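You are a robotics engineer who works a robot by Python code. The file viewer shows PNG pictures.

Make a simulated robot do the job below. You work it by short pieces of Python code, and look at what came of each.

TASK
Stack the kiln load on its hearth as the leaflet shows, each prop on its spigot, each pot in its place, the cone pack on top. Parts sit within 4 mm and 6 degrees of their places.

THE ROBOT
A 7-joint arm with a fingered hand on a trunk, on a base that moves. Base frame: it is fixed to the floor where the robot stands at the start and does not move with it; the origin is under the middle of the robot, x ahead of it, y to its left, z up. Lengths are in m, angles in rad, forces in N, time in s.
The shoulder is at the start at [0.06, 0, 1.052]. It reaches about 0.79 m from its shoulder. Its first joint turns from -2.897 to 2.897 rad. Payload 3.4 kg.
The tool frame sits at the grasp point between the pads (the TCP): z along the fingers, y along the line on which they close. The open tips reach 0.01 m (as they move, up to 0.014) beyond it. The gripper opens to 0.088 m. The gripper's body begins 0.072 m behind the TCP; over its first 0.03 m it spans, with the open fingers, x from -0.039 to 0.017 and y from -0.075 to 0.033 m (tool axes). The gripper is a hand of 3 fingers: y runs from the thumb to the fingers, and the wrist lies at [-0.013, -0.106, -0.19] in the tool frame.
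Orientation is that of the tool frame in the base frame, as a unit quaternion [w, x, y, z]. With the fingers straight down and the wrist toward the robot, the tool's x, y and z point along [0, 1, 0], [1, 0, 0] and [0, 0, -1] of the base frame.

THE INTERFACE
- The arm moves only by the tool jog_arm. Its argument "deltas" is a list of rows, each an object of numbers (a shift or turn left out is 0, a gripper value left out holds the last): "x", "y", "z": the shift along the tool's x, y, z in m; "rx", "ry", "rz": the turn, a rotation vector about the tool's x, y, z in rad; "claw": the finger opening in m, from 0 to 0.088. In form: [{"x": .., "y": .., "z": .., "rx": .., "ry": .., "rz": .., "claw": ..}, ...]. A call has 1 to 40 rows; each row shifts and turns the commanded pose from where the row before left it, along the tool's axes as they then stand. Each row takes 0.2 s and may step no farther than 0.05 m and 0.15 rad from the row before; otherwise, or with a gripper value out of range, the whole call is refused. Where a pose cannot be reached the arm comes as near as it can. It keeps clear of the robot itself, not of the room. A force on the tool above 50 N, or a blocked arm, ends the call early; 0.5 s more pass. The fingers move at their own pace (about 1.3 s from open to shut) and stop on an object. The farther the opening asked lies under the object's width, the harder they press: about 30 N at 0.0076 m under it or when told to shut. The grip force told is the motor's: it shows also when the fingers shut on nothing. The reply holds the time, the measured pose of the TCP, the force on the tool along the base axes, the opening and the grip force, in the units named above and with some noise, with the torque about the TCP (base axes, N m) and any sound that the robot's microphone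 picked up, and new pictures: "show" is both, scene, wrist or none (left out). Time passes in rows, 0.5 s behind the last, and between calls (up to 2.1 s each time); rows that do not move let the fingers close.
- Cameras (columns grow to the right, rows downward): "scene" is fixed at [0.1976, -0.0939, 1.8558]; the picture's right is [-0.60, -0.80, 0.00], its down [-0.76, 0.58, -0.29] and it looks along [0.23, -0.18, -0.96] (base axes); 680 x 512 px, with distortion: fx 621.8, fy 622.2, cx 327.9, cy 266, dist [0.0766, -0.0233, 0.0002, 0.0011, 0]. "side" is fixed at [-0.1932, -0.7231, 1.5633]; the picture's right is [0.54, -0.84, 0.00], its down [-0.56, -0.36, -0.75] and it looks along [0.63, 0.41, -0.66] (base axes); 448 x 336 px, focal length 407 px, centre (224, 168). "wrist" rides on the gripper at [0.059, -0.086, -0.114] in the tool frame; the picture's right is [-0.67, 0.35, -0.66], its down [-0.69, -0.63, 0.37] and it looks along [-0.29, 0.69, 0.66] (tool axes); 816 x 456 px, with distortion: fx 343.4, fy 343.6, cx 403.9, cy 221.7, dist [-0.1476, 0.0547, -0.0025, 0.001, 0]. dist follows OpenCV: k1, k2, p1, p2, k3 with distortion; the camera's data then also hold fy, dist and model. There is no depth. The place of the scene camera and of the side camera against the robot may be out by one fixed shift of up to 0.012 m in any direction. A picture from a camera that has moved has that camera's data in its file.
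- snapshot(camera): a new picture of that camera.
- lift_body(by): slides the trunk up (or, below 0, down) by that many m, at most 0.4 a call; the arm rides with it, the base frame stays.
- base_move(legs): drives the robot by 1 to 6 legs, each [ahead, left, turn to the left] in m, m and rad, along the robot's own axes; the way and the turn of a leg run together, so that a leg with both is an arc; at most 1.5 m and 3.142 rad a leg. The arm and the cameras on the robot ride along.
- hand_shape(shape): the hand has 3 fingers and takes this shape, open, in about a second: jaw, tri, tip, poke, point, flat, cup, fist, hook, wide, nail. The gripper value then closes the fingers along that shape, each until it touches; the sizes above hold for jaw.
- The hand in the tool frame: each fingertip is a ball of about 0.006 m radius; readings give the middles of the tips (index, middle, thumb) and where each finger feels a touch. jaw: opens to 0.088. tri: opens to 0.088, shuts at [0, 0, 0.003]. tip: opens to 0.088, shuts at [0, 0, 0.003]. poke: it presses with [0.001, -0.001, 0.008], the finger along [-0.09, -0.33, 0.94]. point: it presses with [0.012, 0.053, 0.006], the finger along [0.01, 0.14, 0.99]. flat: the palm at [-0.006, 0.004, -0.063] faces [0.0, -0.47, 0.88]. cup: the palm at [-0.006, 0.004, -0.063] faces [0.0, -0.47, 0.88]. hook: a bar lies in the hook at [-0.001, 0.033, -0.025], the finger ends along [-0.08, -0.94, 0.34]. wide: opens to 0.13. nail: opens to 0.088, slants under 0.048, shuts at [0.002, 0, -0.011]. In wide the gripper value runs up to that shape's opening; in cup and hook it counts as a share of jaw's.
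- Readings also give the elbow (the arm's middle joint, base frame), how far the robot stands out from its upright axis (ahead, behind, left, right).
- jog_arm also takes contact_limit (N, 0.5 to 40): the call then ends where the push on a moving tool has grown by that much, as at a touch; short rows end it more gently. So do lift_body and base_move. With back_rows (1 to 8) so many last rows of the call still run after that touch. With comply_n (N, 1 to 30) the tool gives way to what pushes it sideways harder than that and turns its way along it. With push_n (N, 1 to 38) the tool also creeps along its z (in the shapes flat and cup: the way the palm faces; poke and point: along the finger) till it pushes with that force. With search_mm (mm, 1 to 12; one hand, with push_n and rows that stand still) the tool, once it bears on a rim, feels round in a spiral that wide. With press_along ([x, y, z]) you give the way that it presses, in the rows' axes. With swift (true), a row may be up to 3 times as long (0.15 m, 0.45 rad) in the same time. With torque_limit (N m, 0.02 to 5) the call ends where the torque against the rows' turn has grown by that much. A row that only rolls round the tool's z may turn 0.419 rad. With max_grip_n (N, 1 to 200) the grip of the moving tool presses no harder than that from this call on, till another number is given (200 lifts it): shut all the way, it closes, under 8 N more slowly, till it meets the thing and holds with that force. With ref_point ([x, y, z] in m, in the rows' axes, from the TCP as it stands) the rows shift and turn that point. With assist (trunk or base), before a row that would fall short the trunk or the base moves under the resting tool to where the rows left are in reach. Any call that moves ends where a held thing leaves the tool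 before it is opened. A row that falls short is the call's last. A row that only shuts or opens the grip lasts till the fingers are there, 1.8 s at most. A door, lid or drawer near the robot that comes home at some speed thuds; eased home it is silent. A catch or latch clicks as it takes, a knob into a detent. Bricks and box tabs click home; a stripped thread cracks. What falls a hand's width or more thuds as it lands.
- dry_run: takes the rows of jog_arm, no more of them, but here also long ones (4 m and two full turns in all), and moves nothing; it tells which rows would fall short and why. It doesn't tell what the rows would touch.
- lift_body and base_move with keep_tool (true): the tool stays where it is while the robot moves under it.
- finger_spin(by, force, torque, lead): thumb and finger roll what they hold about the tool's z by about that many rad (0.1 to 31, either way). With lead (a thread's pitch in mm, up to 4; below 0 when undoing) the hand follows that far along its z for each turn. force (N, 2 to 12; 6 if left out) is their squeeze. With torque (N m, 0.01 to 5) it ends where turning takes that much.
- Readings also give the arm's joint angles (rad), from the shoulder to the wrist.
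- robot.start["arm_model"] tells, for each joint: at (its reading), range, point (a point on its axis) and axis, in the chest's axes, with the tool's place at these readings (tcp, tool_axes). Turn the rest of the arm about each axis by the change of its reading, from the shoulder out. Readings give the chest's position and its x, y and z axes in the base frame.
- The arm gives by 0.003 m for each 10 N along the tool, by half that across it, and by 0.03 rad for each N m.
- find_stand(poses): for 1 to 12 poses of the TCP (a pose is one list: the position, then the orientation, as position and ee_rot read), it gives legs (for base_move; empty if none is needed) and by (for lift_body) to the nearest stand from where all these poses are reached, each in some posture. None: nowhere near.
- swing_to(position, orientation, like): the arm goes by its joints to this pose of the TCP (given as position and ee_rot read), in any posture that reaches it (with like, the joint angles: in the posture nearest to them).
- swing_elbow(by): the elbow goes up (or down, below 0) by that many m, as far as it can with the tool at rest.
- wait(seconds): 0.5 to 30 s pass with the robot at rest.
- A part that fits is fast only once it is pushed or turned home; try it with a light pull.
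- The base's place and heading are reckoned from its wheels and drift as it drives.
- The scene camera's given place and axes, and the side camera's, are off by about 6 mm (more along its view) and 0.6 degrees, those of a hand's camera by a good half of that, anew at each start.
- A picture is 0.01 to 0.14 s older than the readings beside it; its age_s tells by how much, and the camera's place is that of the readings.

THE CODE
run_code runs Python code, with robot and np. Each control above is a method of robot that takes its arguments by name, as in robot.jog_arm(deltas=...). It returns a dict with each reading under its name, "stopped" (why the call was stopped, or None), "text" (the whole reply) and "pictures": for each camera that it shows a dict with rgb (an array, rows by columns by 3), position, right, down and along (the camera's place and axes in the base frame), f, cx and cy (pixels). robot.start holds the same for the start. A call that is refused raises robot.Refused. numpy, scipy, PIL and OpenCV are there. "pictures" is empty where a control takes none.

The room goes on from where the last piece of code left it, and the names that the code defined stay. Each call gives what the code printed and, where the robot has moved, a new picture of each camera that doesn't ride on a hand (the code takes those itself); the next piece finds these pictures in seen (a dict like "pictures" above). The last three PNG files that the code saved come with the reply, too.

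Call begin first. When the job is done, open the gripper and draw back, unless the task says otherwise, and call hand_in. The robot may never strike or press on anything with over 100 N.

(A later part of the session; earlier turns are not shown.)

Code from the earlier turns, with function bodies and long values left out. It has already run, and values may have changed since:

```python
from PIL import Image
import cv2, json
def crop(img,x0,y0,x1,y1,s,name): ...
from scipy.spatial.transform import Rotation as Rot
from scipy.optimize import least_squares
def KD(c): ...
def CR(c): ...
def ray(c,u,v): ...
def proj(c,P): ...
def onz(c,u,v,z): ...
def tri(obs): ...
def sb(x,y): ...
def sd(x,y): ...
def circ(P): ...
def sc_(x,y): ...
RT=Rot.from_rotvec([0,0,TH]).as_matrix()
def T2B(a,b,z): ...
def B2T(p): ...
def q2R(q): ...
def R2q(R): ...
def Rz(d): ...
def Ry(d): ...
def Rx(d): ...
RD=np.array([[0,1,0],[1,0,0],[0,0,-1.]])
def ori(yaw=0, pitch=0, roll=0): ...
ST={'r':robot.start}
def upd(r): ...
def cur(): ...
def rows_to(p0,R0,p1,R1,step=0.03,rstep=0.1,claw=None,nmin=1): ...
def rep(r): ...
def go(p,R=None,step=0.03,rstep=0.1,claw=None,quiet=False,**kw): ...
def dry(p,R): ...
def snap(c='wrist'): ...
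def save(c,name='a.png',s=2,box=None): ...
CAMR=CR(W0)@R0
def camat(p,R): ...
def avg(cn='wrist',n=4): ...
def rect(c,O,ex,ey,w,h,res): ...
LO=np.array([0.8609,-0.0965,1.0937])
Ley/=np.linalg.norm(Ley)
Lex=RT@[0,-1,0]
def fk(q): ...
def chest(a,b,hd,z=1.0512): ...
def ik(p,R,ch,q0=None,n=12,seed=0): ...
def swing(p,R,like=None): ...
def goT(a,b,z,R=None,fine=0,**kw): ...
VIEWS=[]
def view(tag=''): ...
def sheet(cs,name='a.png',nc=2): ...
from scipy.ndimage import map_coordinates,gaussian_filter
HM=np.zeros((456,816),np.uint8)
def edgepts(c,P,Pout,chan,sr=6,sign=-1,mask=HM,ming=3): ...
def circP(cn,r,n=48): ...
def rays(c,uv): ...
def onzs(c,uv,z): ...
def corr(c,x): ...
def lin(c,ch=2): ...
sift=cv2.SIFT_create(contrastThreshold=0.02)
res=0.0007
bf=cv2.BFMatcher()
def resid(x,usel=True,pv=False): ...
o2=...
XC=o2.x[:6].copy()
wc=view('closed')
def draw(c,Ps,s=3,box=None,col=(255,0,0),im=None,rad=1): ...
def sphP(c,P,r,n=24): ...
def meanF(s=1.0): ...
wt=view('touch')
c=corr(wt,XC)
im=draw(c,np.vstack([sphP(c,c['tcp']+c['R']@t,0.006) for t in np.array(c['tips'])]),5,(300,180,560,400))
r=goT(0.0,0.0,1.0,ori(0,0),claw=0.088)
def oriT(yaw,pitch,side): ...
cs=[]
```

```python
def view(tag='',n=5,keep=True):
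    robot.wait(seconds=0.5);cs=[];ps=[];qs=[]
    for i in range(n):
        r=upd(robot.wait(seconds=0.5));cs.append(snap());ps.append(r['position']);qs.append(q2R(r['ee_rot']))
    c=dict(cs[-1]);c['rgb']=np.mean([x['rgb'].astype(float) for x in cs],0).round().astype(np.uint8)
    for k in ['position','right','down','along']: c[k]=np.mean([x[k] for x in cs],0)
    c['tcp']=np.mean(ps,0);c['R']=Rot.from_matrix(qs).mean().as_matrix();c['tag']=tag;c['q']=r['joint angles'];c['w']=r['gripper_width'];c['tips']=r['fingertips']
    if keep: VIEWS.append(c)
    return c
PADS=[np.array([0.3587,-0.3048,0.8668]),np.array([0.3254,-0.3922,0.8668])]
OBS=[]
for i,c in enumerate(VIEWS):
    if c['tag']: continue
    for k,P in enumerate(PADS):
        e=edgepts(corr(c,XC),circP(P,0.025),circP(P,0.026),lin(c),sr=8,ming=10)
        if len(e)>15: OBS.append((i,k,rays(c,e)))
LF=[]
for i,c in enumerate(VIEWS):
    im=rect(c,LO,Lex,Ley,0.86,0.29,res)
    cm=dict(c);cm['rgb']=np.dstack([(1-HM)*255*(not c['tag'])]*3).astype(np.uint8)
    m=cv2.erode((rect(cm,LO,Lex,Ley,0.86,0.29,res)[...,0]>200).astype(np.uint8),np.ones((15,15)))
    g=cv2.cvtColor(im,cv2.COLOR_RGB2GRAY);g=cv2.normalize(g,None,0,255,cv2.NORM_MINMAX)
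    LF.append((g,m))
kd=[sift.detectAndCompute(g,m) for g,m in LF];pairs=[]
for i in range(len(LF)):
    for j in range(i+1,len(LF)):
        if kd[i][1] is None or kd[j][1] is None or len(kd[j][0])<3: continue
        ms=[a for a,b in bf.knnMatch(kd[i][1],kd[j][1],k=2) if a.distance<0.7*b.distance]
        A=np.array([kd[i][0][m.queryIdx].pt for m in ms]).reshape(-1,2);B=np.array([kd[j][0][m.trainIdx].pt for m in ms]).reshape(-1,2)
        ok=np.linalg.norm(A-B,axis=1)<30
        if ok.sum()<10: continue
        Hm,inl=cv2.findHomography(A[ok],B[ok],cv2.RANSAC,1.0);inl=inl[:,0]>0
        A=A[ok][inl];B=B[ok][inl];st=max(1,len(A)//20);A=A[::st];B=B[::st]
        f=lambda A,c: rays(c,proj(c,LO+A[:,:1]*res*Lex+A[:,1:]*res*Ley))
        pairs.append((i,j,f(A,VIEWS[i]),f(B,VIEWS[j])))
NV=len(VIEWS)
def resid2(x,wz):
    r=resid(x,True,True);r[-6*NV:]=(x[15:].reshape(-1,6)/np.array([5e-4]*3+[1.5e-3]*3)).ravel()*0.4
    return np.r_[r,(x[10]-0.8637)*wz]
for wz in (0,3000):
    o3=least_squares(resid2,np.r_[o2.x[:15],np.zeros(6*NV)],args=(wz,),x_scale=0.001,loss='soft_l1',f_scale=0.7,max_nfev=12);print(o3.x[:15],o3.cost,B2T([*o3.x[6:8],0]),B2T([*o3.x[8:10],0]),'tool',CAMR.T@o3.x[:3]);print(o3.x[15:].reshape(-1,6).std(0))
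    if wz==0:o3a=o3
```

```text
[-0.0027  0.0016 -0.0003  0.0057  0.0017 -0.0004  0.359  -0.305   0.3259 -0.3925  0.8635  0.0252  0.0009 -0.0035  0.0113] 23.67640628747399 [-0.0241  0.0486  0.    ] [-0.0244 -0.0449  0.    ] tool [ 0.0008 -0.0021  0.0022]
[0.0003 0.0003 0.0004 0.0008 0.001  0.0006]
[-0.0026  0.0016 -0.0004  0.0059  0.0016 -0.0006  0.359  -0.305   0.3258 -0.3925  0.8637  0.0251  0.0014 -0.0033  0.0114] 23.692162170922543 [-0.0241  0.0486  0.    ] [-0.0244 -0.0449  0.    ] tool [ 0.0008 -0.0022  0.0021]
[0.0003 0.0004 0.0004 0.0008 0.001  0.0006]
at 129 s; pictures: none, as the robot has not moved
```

```python
XC=o3.x[:6].copy();PV=o3.x[15:].reshape(-1,6)
CV=[corr(c,XC+PV[i]) for i,c in enumerate(VIEWS)]
CVO=[c for c in CV if not c['tag']]
ZH=0.8637
def lum(c): return c['rgb'].astype(float).mean(2)
def fitcircle(cn,r,views,chanf=lum,sign=-1,sr=5,ming=4,fixz=False,n=72,it=3,mask=HM):
    x=np.r_[cn,r]
    for _ in range(it):
        obs=[]
        for c in views:
            e=edgepts(c,circP(x[:3],x[3],n),circP(x[:3],x[3]+0.001,n),chanf(c),sr=sr,sign=sign,ming=ming,mask=mask)
            if len(e)>5: obs.append((c,rays(c,e)@CR(c)))
        def f(y):
            z=cn[2] if fixz else y[2]
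            return np.concatenate([(np.linalg.norm((c['position']+d*((z-c['position'][2])/d[:,2])[:,None])[:,:2]-y[:2],axis=1)-y[3])*1000 for c,d in obs]+[[(y[2]-cn[2])*1]])
        o=least_squares(f,x,loss='cauchy',f_scale=0.4,x_scale=0.001);x=o.x
    return x,len(o.fun),np.median(np.abs(o.fun))
def silP(c,xy,r,zs,nzr=0.0):
    d=c['position'][:2]-xy;D=np.linalg.norm(d);a0=np.arctan2(d[1],d[0]);out=[];no=[]
    r=np.broadcast_to(r,np.shape(zs));nzr=np.broadcast_to(nzr,np.shape(zs))
    for ri,z,k in zip(r,zs,nzr):
        cp=(ri+k*(z-c['position'][2]))/D
        if abs(cp)>=1: continue
        for s in (1,-1):
            a=a0+s*np.arccos(cp);out.append([xy[0]+ri*np.cos(a),xy[1]+ri*np.sin(a),z]);n=np.array([np.cos(a),np.sin(a),k]);no.append(n/np.linalg.norm(n))
    return np.array(out).reshape(-1,3),np.array(no).reshape(-1,3)
def fitcyl(xy,r,z0,z1,views,chanf=lum,sign=-1,sr=5,ming=4,it=3,fixr=False,mask=HM):
    x=np.r_[xy,r]
    for _ in range(it):
        O=[];Dd=[]
        for c in views:
            P,n=silP(c,x[:2],x[2],np.linspace(z0,z1,12))
            if not len(P): continue
            e=edgepts(c,P,P+0.001*n,chanf(c),sr=sr,sign=sign,ming=ming,mask=mask)
            if len(e)>2:
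                d=(rays(c,e)@CR(c))[:,:2];d/=np.linalg.norm(d,axis=1)[:,None];Dd.append(d);O.append(np.tile(c['position'][:2],(len(d),1)))
        O=np.vstack(O);Dd=np.vstack(Dd)
        f=lambda y: np.r_[(np.abs((y[0]-O[:,0])*Dd[:,1]-(y[1]-O[:,1])*Dd[:,0])-(r if fixr else y[2]))*1000,y[2]-r]
        o=least_squares(f,x,loss='cauchy',f_scale=0.4,x_scale=0.001);x=o.x
    return x,len(o.fun),np.median(np.abs(o.fun))
OBJ={}
for k,p in {'T1':(0.583,-0.2718),'T2':(0.5472,-0.4106),'T3':(0.4894,-0.4993),'s1':(0.5507,-0.2375),'s2':(0.5685,-0.3352),'s3':(0.4928,-0.4216)}.items():
    x,n,m=fitcyl(np.array(p)+[0.002,0.001],0.014,0.837,0.868,CVO,sr=7,it=4);OBJ[k]=x[:2];print(k,x,B2T([*x[:2],0]),n,m)
for k,p in {'L':(0.4311,-0.1517),'R':(0.2784,-0.5603)}.items():
    x,n,m=fitcircle(np.array([p[0]+.002,p[1]+.002,ZH]),0.0905,CVO,sr=6);OBJ[k]=x[:2];print(k,x,B2T(x[:3]),n,m)
x,n,m=fitcircle(T2B(0.001,0.002,ZH),0.099,CVO,chanf=lambda c:lin(c,0),sr=5,ming=3,fixz=True);print('H',x,B2T(x[:3]),n,m)
```

```text
T1 [ 0.5915 -0.2703  0.0148] [0.1813 0.1629 0.    ] 139 0.18920589366790314
T2 [ 0.5514 -0.4123  0.0149] [0.1937 0.0158 0.    ] 237 0.13666983761320867
T3 [ 0.4914 -0.5015  0.0149] [ 0.1689 -0.0887  0.    ] 264 0.11666290974541443
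s1 [ 0.5573 -0.2345  0.0148] [0.1366 0.1843 0.    ] 144 0.1558023654184837
s2 [ 0.575  -0.335   0.0148] [0.1886 0.0965 0.    ] 196 0.15686336574979343
s3 [ 0.4967 -0.4229  0.0149] [ 0.1462 -0.0133  0.    ] 320 0.10370650428141726
L [ 0.4347 -0.1464  0.8631  0.092 ] [-0.0091  0.2237  0.8631] 349 0.34243734334567233
R [ 0.2777 -0.5609  0.8632  0.0923] [-0.0102 -0.2196  0.8632] 318 0.28778515953417627
H [ 0.3672 -0.3577  0.8637  0.099 ] [0.002  0.0022 0.8637] 658 0.24737645079328519
at 129 s; pictures: none, as the robot has not moved
```

```python
def zoom(c,P,half,Ps=None,size=400,gain=1.5):
    # virtual upright pinhole view centred on P
    d=P-c['position'];L=np.linalg.norm(d);d/=L
    ex=np.cross(d,[0,0,1.]);ex/=np.linalg.norm(ex);ey=np.cross(d,ex);res=2*half/size
    O=P-half*ex-half*ey
    im=rect(c,O,ex,ey,2*half+res/2,2*half+res/2,res)[:size,:size]
    im=np.clip(im.astype(float)*gain,0,255).astype(np.uint8).copy()
    if Ps is not None:
        for PP,col in (Ps if isinstance(Ps,list) else [(Ps,(255,0,0))]):
            v=np.atleast_2d(PP)-c['position'];v=v*(L/(v@d))[:,None]+c['position']-O
            for a,b in zip(v@ex/res,v@ey/res):
                if abs(a)<5000 and abs(b)<5000: cv2.circle(im,(int(a*16),int(b*16)),16,col,-1,cv2.LINE_AA,4)
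    return im
def vis(c,P,m=15):
    Q=(P-c['position'])@CR(c).T
    if Q[2]<0.02 or np.hypot(Q[0],Q[1])>1.6*Q[2]: return False
    u,v=proj(c,P)[0]
    return m<u<816-m and m<v<456-m and not HM[int(v),int(u)]
def axisP(xy,zs): return np.array([[xy[0],xy[1],z] for z in zs])
ims=[]
for k,zc,zs in [('T3',0.93,[0.92,0.93,0.94,0.95]),('s3',0.89,[0.88,0.89,0.90,0.91])]:
    P=np.r_[OBJ[k],zc];cs=sorted([c for c in CVO if vis(c,P)],key=lambda c:np.linalg.norm(c['position']-P))[:4]
    for c in cs: ims.append(zoom(c,P,0.03,axisP(OBJ[k],zs)))
SP0=[T2B(0.002,0.002,0)[:2]+0.068*(RT@[np.cos(t),np.sin(t),0])[:2] for t in np.radians([180,60,-60])]
for k in (0,1):
    P=np.r_[SP0[k],ZH];cs=sorted([c for c in CV if vis(c,P)],key=lambda c:np.linalg.norm(c['position']-P))[:4]
    for c in cs: ims.append(zoom(c,P,0.02,[(axisP(SP0[k],ZH+np.array([0,.005,.01,.015])),(255,0,0)),(circP(P,0.006,20),(0,255,0))]))
sheet(ims,'a.png',4)
```

```text
at 129 s; pictures: a.png
```

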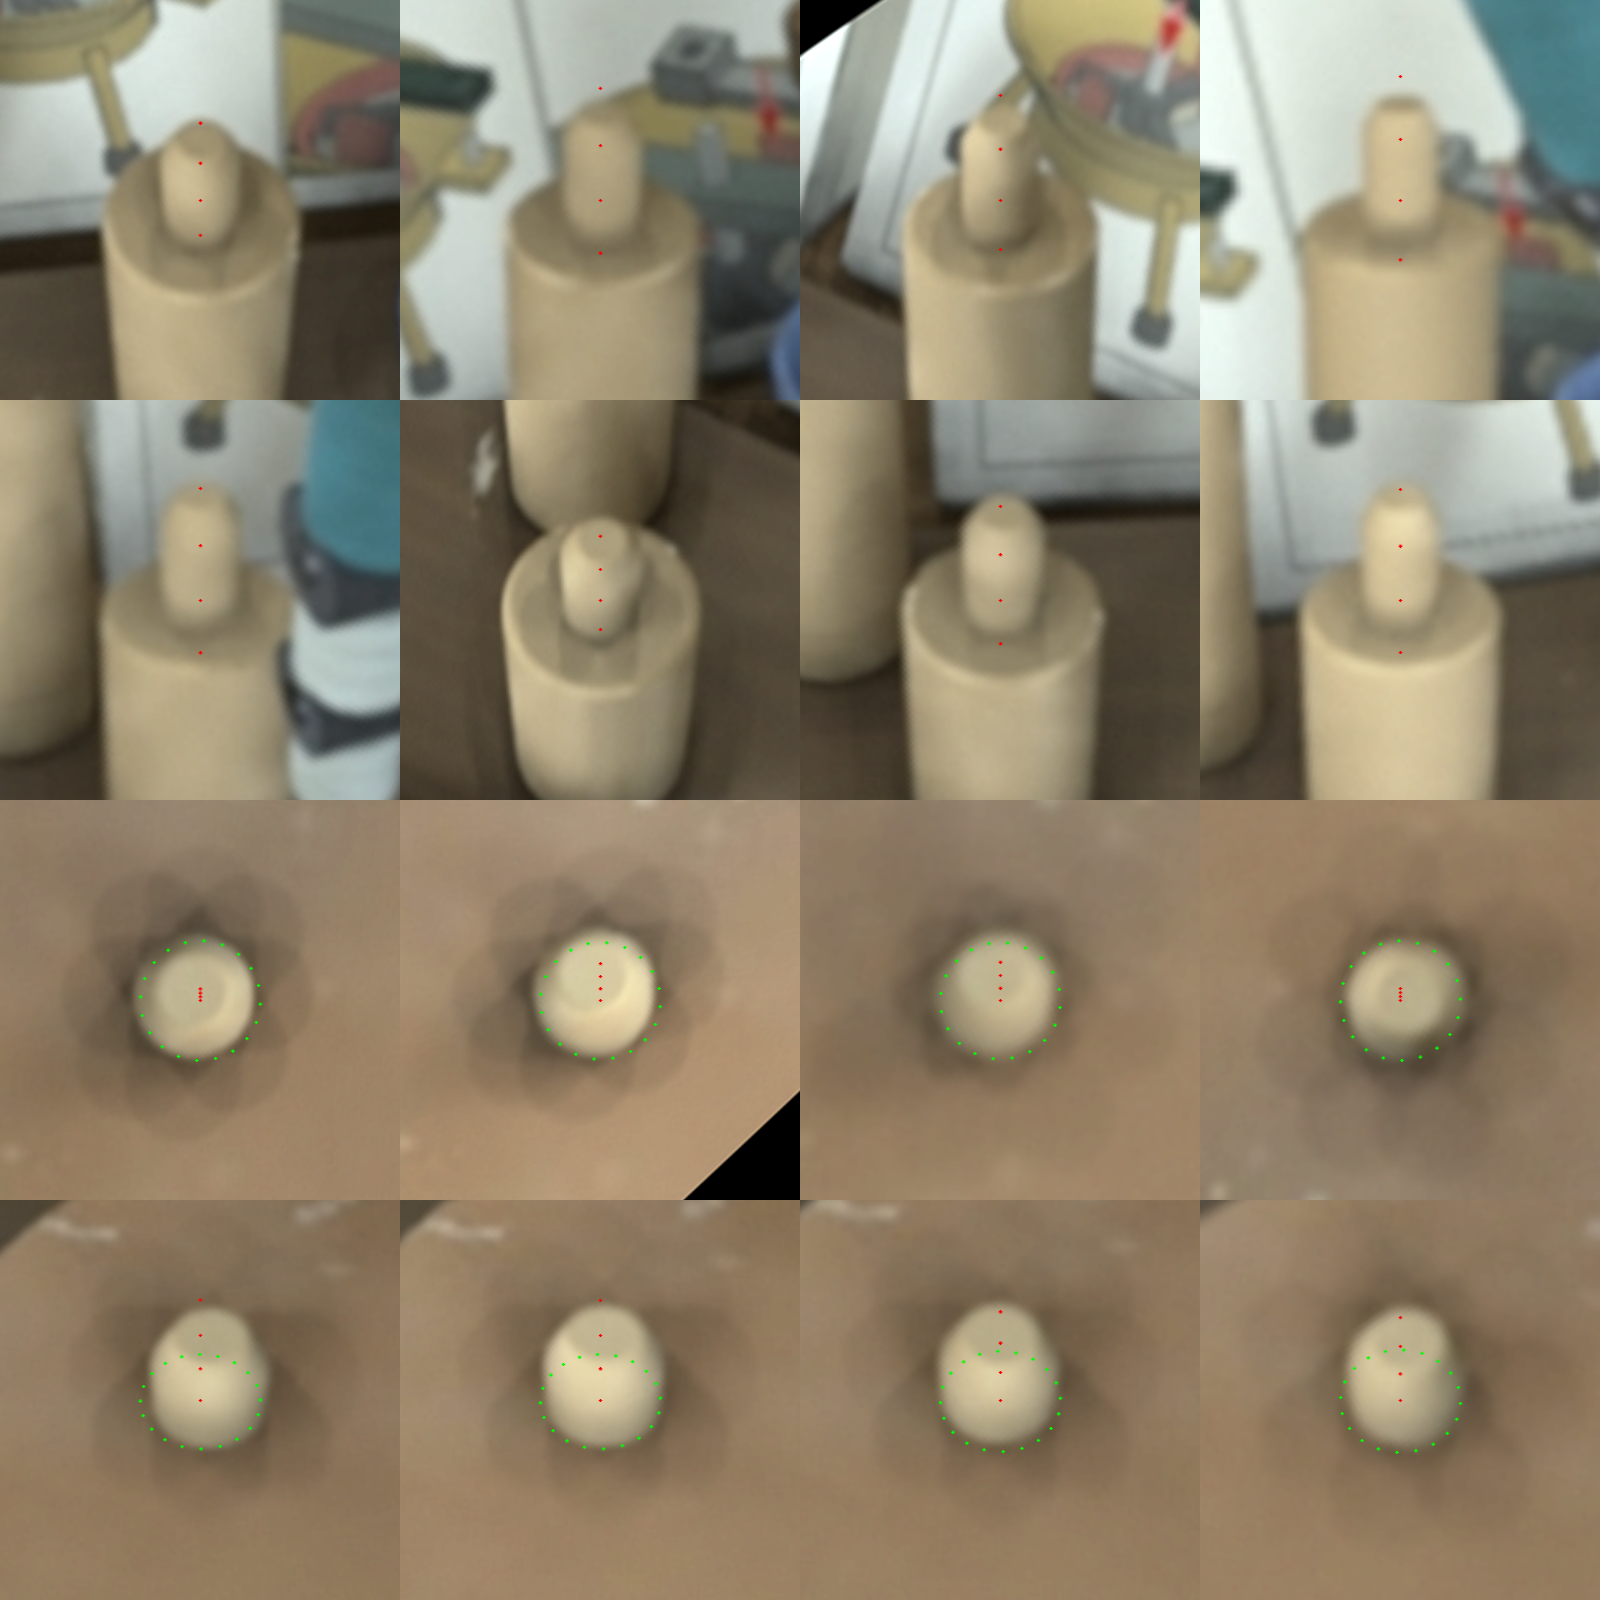

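```python
def bf_(c): return c['rgb'][...,2].astype(float)*1.0+c['rgb'][...,1]*1.0
SP=[]
for k in range(3):
    cs=[c for c in CV if vis(c,np.r_[SP0[k],ZH])]
    x,n,m=fitcyl(SP0[k],0.006,ZH+0.001,ZH+0.005,cs,chanf=bf_,sr=4,fixr=True);SP.append(x[:2]);print(B2T([*x[:2],0]),n,m)
print(B2T([*np.mean(SP,0),0]))
OBJ['cup']=np.array([0.623,-0.164]);OBJ['bowl']=np.array([0.4715,-0.5665]);OBJ['vase']=np.array([0.4245,-0.677])
ims=[]
for k,zc,half,zs in [('cup',0.865,0.055,np.arange(0.82,0.92,0.01)),('bowl',0.85,0.05,np.arange(0.82,0.9,0.01)),('vase',0.87,0.06,np.arange(0.82,0.93,0.01)),('s3',0.85,0.04,np.arange(0.82,0.89,0.01))]:
    P=np.r_[OBJ[k],zc];cs=sorted([c for c in CVO if vis(c,P,30)],key=lambda c:np.linalg.norm(c['position']-P))[:4]
    for c in cs: ims.append(zoom(c,P,half,[(axisP(OBJ[k],zs),(255,0,0)),(circP(np.r_[OBJ[k],0.829],0.015,24),(0,255,0))]))
    for _ in range(4-len(cs)): ims.append(np.zeros((400,400,3),np.uint8))
sheet(ims,'a.png',4)
```

```text
[-0.0653  0.0017  0.    ] 217 0.3420643544216583
[0.0371 0.0605 0.    ] 337 0.420100447600694
[ 0.037  -0.0577  0.    ] 264 0.423005006649815
[0.0029 0.0015 0.    ]
at 129 s; pictures: a.png
```

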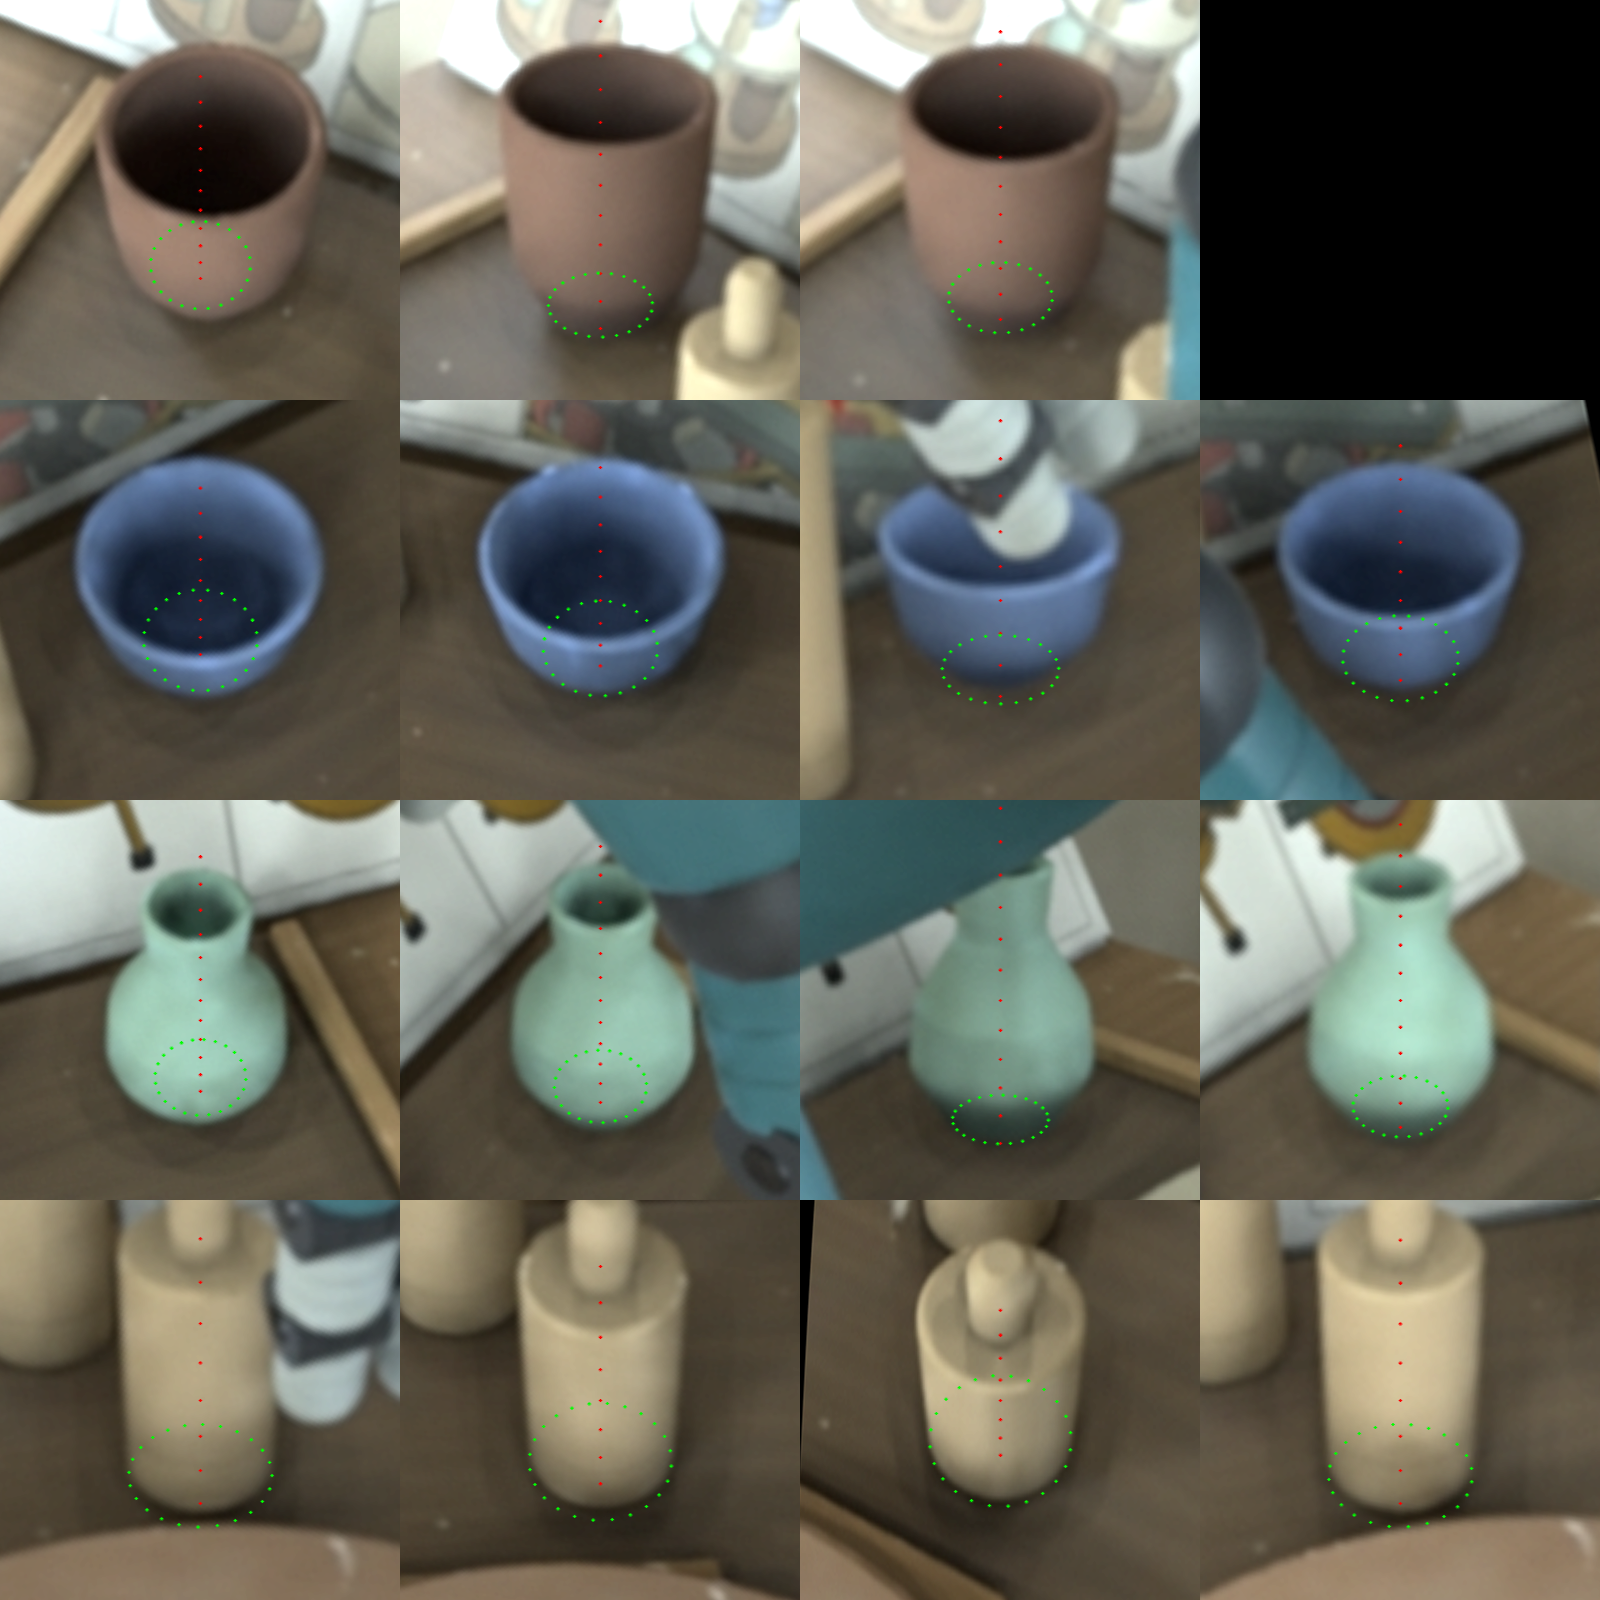

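```python
ZT=0.8335
HC=T2B(0.0026,0.0017,0)[:2]
def rb(c): return c['rgb'][...,2].astype(float)-c['rgb'][...,0]
def gr(c): return c['rgb'][...,1].astype(float)-c['rgb'][...,0]
def rg(c): return c['rgb'][...,0].astype(float)-c['rgb'][...,1]
def meas(n=4):
    ps=[];Rs=[];F=[];M=[]
    for i in range(n):
        r=upd(robot.wait(seconds=0.5));ps.append(r['position']);Rs.append(q2R(r['ee_rot']));F.append(r.get('mean force',r['wrist_force']));M.append(r['wrist_torque'])
    p=np.mean(ps,0);R=Rot.from_matrix(Rs).mean().as_matrix()
    ST['r']=dict(r);ST['r']['position']=p;ST['r']['ee_rot']=R2q(R);ST['F']=np.mean(F,0);ST['M']=np.mean(M,0)
    return p,R
def fine(p,R,it=3,tol=0.0005,rtol=0.004,n=4):
    for i in range(it+1):
        p0,R0=meas(n);e=p-p0;er=Rot.from_matrix(R@R0.T).as_rotvec()
        if (np.linalg.norm(e)<tol and np.linalg.norm(er)<rtol) or i==it: break
        go(p,R,quiet=True)
    print('fine',i,'err mm',(RT.T@e*1000).round(1),'mrad',(er*1000).round(1),'F',ST['F'].round(2),'M',ST['M'].round(3))
def cview(tag='',n=4): return corr(view(tag,n,False),XC)
goT(0.02,-0.03,1.02,ori(0,0))
Pc=np.r_[OBJ['cup'],0.898];print(B2T(Pc))
goT(0.15,0.24,1.0,ori(0,0))
c1=cview()
goT(0.174,0.272,0.93,ori(0,0))
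c2=cview()
x,n,m=fitcircle(np.array([0.6245,-0.166,0.898]),0.0255,[c1,c2]+CVO,chanf=lambda c:lin(c,0),sign=1,sr=5,ming=2);print(x,B2T(x[:3]),n,m)
x2,n,m=fitcyl(x[:2],0.028,0.87,0.892,[c1,c2]+CVO,chanf=rg,sr=5,ming=1.5);print(x2,B2T([*x2[:2],0]),n,m)
sheet([zoom(c,x[:3],0.05,[(circP(x[:3],x[3]),(255,0,0)),(silP(c,x2[:2],x2[2],np.linspace(.85,.898,12))[0],(0,255,0))],600) for c in (c1,c2)],'a.png');save(c2,'b.png',1)
```

```text
t 130.3 T [ 0.0211 -0.0292  1.0198] F [-0.5, -0.1, -0.2] M [0.0, -0.03, 0.01] w 0.0848 g 0.0 stop None
[0.1734 0.2735 0.898 ]
t 133.9 T [0.1491 0.2402 1.0006] F [-0.3, 0.6, 0.4] M [-0.01, -0.04, 0.03] w 0.0848 g 0.0 stop None
t 137.6 T [0.1741 0.2725 0.9291] F [-0.1, 0.3, -0.2] M [-0.03, -0.02, -0.01] w 0.0848 g 0.1 stop None
[ 0.6227 -0.167   0.9006  0.0265] [0.1741 0.2706 0.9006] 372 0.5743403153799821
[ 0.6202 -0.1669  0.0278] [0.1718 0.2698 0.    ] 119 0.32299687850574976
at 140 s; pictures: scene, side, a.png, b.png
```

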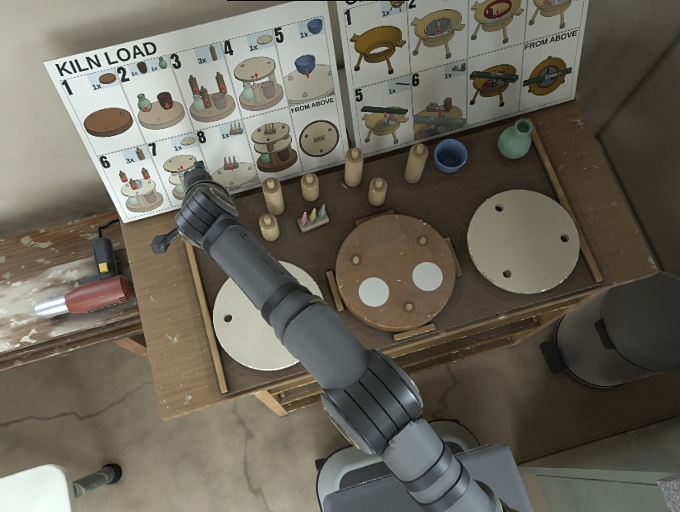

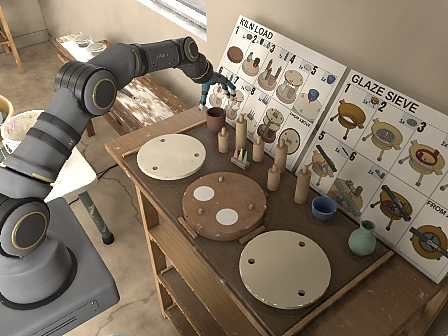

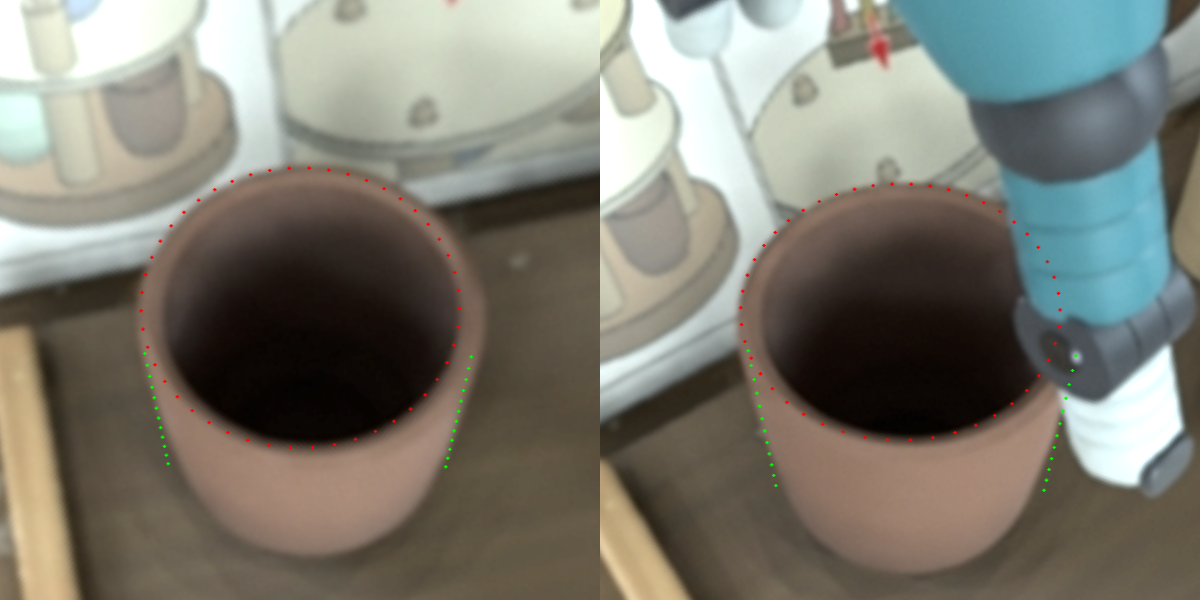

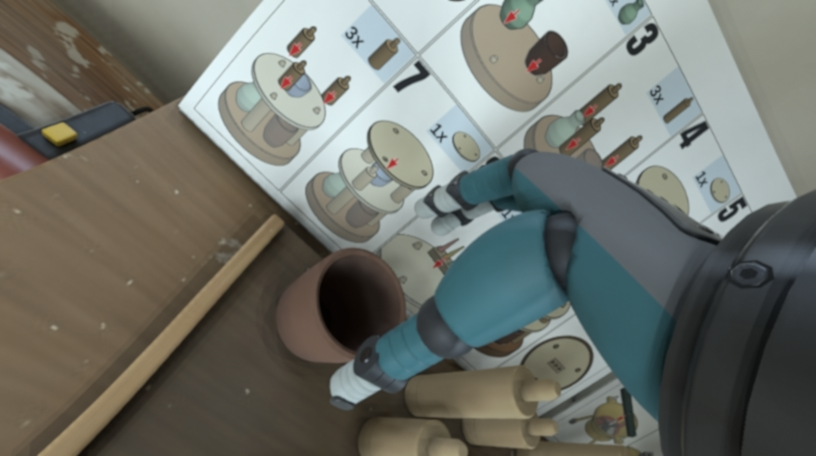

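```python
from scipy.spatial import cKDTree
NA=96;ANG=np.arange(NA)*2*np.pi/NA
def dens(prof,k=3):
    prof=np.array(prof,float);out=[]
    for a,b in zip(prof[:-1],prof[1:]):
        n=max(1,int(np.ceil(np.linalg.norm(b-a)/0.002)))
        out+=[a+(b-a)*i/n for i in range(n)]
    return np.array(out+[prof[-1]])
def surf(prof): # prof rows (z,r)
    return np.stack([np.outer(prof[:,1],np.cos(ANG)),np.outer(prof[:,1],np.sin(ANG)),np.outer(prof[:,0],np.ones(NA))],-1)
def contour(c,S,step=4):
    uv=proj(c,S.reshape(-1,3)).reshape(len(S),-1,2);lo=np.floor(uv.reshape(-1,2).min(0))-3;hi=uv.reshape(-1,2).max(0)+3
    if (hi-lo).max()>900: return None
    k=6;m=np.zeros((int((hi[1]-lo[1])*k),int((hi[0]-lo[0])*k)),np.uint8)
    for i in range(len(S)-1):
        cv2.fillConvexPoly(m,cv2.convexHull((((np.vstack([uv[i],uv[i+1]])-lo)*k).round()).astype(np.int32)),1)
    ct=max(cv2.findContours(m,cv2.RETR_EXTERNAL,cv2.CHAIN_APPROX_NONE)[0],key=len)[:,0].astype(float)
    t=np.roll(ct,-8,0)-np.roll(ct,8,0);n=np.c_[-t[:,1],t[:,0]];n/=np.linalg.norm(n,axis=1)[:,None]+1e-9
    if (n*(ct-ct.mean(0))).sum()<0:n=-n
    ct=ct[::step*k//2]/k+lo;n=n[::step*k//2]
    d,idx=cKDTree(uv.reshape(-1,2)).query(ct)
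    return idx,n,ct
def chroma(v): return v/(v.sum(-1,keepdims=True)+10)
def cedges(c,uv,n,sr,mask,col,ctol=0.035,ming=2.0):
    img=c['rgb'].astype(float);H,W=img.shape[:2];s=np.arange(-sr-3,sr+3.01,0.25)
    xy=uv[:,None]+s[None,:,None]*n[:,None]
    ok=(xy.min((1,2))>1)&(xy[...,0].max(1)<W-2)&(xy[...,1].max(1)<H-2)
    xy=np.clip(xy,0,[W-1,H-1])
    v=np.stack([map_coordinates(img[...,k],[xy[...,1],xy[...,0]],order=1) for k in range(3)],-1)
    g=np.linalg.norm(np.gradient(gaussian_filter(v,(0,2,0)),axis=1),axis=2)*4
    out=np.zeros(len(uv))
    for i in np.where(ok)[0]:
        gi=g[i].copy();pk=np.where((gi[12:-12]>=gi[11:-13])&(gi[12:-12]>=gi[13:-11])&(gi[12:-12]>ming))[0]+12
        if col is not None: pk=[k for k in pk if np.linalg.norm(chroma(v[i,k-10])-col)<ctol and (np.linalg.norm(chroma(v[i,k+11])-col)>0.012 or abs(v[i,k+11].sum()/v[i,k-10].sum()-1)>0.25)]
        if not len(pk): ok[i]=False;continue
        k=max(pk,key=lambda k:gi[k]*np.exp(-0.5*(s[k]/sr)**2))
        w=np.clip(gi[k-6:k+7]-0.6*gi[k],0,None);out[i]=(w*s[k-6:k+7]).sum()/w.sum()
        if mask is not None and mask.shape==img.shape[:2] and mask[int(xy[i,k,1]),int(xy[i,k,0])]: ok[i]=False
    return ok,uv+out[:,None]*n
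def fitrev(views,prof,p,R=np.eye(3),free='xy',fitprof=False,srs=(6,4,3),col=None,mask=HM,zmin=-1,zmax=1,prior=None,ctol=0.035,verbose=True):
    prof=np.array(prof,float);p=np.array(p,float);R=R.copy();p00=p.copy();R00=R.copy()
    for sr in srs:
        dp=dens(prof);S=surf(dp);obs=[]
        for c in views:
            Sw=S@R.T+p;Q=(Sw.reshape(-1,3)-c['position'])@CR(c).T
            if Q[:,2].min()<0.02 or (np.hypot(Q[:,0],Q[:,1])/Q[:,2]).max()>1.8: continue
            ct=contour(c,Sw)
            if ct is None: continue
            idx,n,uv=ct;ok,e=cedges(c,uv,n,sr,c.get('mask',mask),col,ctol)
            L=S.reshape(-1,3)[idx];ok&=(L[:,2]>=zmin)&(L[:,2]<=zmax)
            if ok.sum()>3: obs.append((c,L[ok],n[ok],e[ok]))
        def un(y):
            pp=p+np.array([y[0],y[1],y[2] if 'z' in free else 0]);RR=(Rot.from_rotvec([y[3],y[4],0]).as_matrix() if 't' in free else np.eye(3))@R
            return pp,RR
        def f(y):
            pp,RR=un(y);out=[]
            for c,L,n,e in obs:
                L=L.copy()
                if fitprof:
                    dr=np.interp(L[:,2],prof[:,0],y[6:]);r=np.hypot(L[:,0],L[:,1]);L[:,:2]*=((r+dr)/r)[:,None];L[:,2]*=1+y[5]/prof[-1,0]
                out.append(((proj(c,L@RR.T+pp)-e)*n).sum(1))
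            out.append(y*np.r_[[30]*3,[3]*2,[100]*(len(y)-5)])
            if prior is not None: out.append(prior(pp,RR))
            return np.concatenate(out)
        o=least_squares(f,np.zeros(6+(len(prof) if fitprof else 0)),loss='cauchy',f_scale=0.6,x_scale=0.001,diff_step=None)
        p,R=un(o.x)
        if fitprof: prof[:,1]+=o.x[6:];prof[:,0]*=1+o.x[5]/prof[-1,0]
    if verbose: print('fit T',B2T(p),'axis',(RT.T@R[:,2]).round(3),'n',[len(x[1]) for x in obs],'med px',round(float(np.median(np.abs(o.fun))),2))
    ST['obs']=obs
    return p,R,prof
def outl(c,prof,p,R=np.eye(3)):
    S=surf(dens(prof))@R.T+p;ct=contour(c,S,6);return S.reshape(-1,3)[ct[0]]
def showfit(cs,prof,p,R=np.eye(3),half=0.06,size=400,name='a.png',nc=4):
    P=p+R[:,2]*prof[-1][0]/2
    sheet([zoom(c,P,half,outl(c,prof,p,R),size) for c in cs],name,min(nc,len(cs)))
def colat(c,P): 
    u,v=proj(c,P)[0].round().astype(int);return chroma(c['rgb'][v-1:v+2,u-1:u+2].reshape(-1,3).mean(0))
PROF={'cup':[(0,0.016),(0.008,0.021),(0.018,0.0255),(0.032,0.028),(0.05,0.0285),(0.065,0.029)],
'bowl':[(0,0.014),(0.006,0.020),(0.014,0.025),(0.025,0.028),(0.037,0.029)],
'vase':[(0,0.016),(0.008,0.022),(0.016,0.026),(0.026,0.028),(0.036,0.026),(0.046,0.021),(0.058,0.0135),(0.068,0.013),(0.077,0.014)],
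'tall':[(0,0.014),(0.001,0.015),(0.09,0.015),(0.091,0.014),(0.0911,0.006),(0.108,0.006),(0.112,0.0035)],
'short':[(0,0.014),(0.001,0.015),(0.053,0.015),(0.054,0.014),(0.0541,0.006),(0.071,0.006),(0.075,0.0035)]}
OBJ['cup']=np.array([0.6202,-0.1669]);COL={}
al=[];
for k,zc in [('cup',0.865),('bowl',0.85),('vase',0.86)]:
    P=np.r_[OBJ[k],zc];cs=sorted([c for c in CVO+[c1,c2] if vis(c,P,30)],key=lambda c:np.linalg.norm(c['position']-P))[:6]
    COL[k]=np.mean([colat(c,P+0.025*(lambda d:np.r_[d/np.linalg.norm(d),0])(c['position'][:2]-P[:2])) for c in cs],0);print(k,COL[k])
    p,_,pr=fitrev(cs,PROF[k],np.r_[OBJ[k],ZT],fitprof=True,col=COL[k],ctol=0.06,srs=(6,4,3,3));OBJ[k]=p[:2];PROF[k]=pr;print(pr.T)
    al+=[zoom(c,P,0.06,outl(c,pr,p)) for c in cs[:4]]
sheet(al,'a.png',4)
```

```text
cup [0.3754 0.3111 0.2731]
fit T [0.1724 0.2697 0.8335] axis [0. 0. 1.] n [130, 131, 109, 94, 84] med px 0.39
[[0.     0.0081 0.0183 0.0325 0.0509 0.0661]
 [0.0034 0.0223 0.0261 0.0273 0.0285 0.029 ]]
bowl [0.2521 0.3064 0.3889]
fit T [ 0.1735 -0.1565  0.8335] axis [0. 0. 1.] n [95, 98, 48, 73, 75, 49] med px 0.2
[[0.     0.0058 0.0136 0.0243 0.036 ]
 [0.0043 0.0193 0.0251 0.0268 0.0292]]
vase [0.2834 0.3605 0.3244]
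fit T [ 0.1661 -0.2747  0.8335] axis [0. 0. 1.] n [105, 57, 78, 76, 83] med px 0.24
[[0.     0.0083 0.0167 0.0271 0.0375 0.0479 0.0604 0.0708 0.0801]
 [0.0165 0.0225 0.0274 0.0275 0.0262 0.0203 0.0131 0.0143 0.0145]]
at 140 s; pictures: a.png
```

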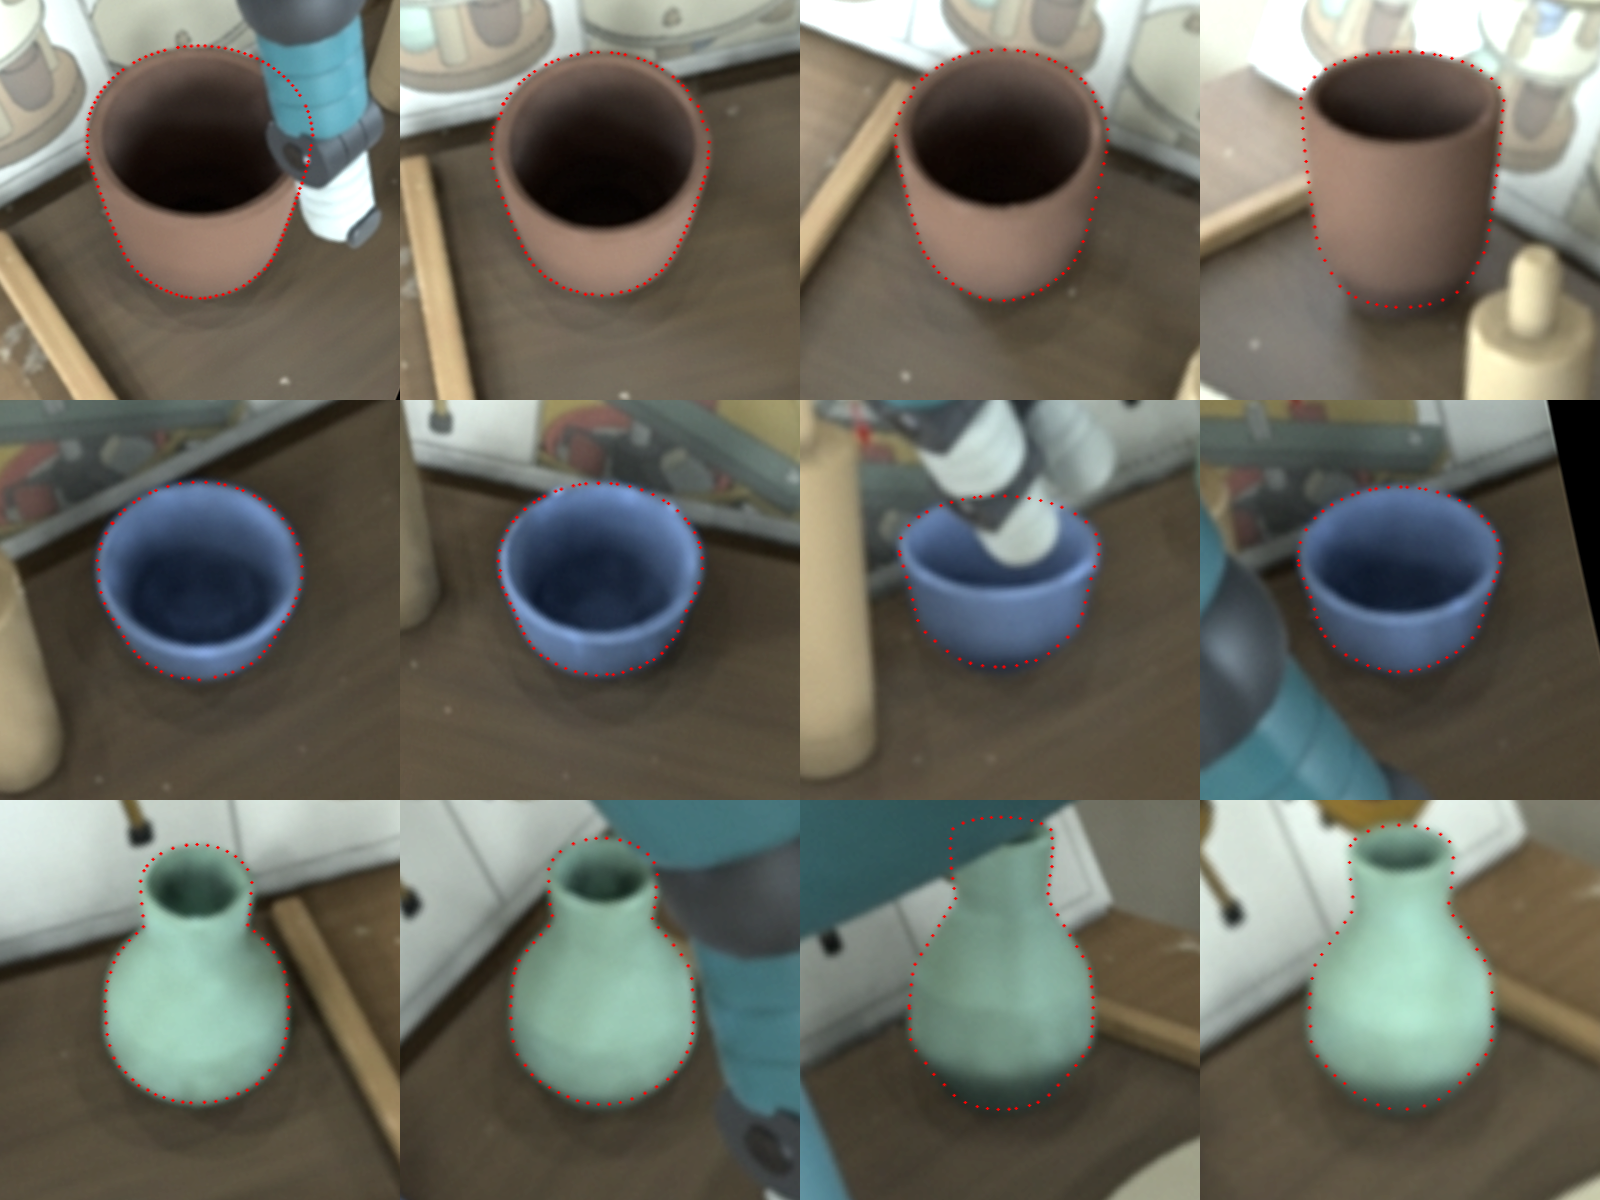

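```python
PROF['cup'][0,1]=0.015;PROF['bowl'][0,1]=0.012
def grip(w,force=None,n=1,**kw):
    if force is not None: kw['max_grip_n']=force
    r=upd(robot.jog_arm(deltas=[{'claw':w}]*n,**kw));rep(r);print('tips',r['fingertips'],[(k,r[k]) for k in r if 'touch' in k or 'feel' in k or 'sound' in k]);return r
def tcpfor(xy,z,R,off=(-0.0015,0,0)): return np.r_[xy,z]-R@np.array(off)
R=ori(0,0)
grip(0.078)
go(tcpfor(OBJ['cup'],0.915,R),R);fine(tcpfor(OBJ['cup'],0.915,R),R)
r=go(tcpfor(OBJ['cup'],0.8865,R),R,step=0.008,contact_limit=4)
fine(tcpfor(OBJ['cup'],0.8865,R),R)
c=cview();save(c,'a.png',2)
```

```text
t 141.2 T [0.1757 0.2715 0.9288] F [-0.3, -0.1, -0.6] M [-0.01, 0.02, 0.0] w 0.0801 g 0.1 stop None
tips [[0.0049, 0.0449, 0.0043], [-0.0097, 0.0445, 0.0026], [-0.0002, -0.0452, 0.0031]] []
t 142.0 T [0.1718 0.2723 0.9169] F [0.7, -0.3, -0.6] M [0.03, -0.02, 0.02] w 0.08 g 0.1 stop None
fine 3 err mm [-0.8 -0.3  0.5] mrad [-1.6 -1.1 -4.1] F [ 0.02 -0.08  0.03] M [-0.002  0.002  0.008]
t 153.6 T [0.1728 0.2712 0.8883] F [0.2, 0.2, 0.0] M [-0.01, 0.02, -0.03] w 0.0804 g 0.0 stop None
fine 3 err mm [-1.2 -1.3  0.9] mrad [ 1.1 -1.6 -2.5] F [-0.12 -0.07  0.05] M [0.02  0.015 0.02 ]
at 166 s; pictures: scene, side, a.png
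```

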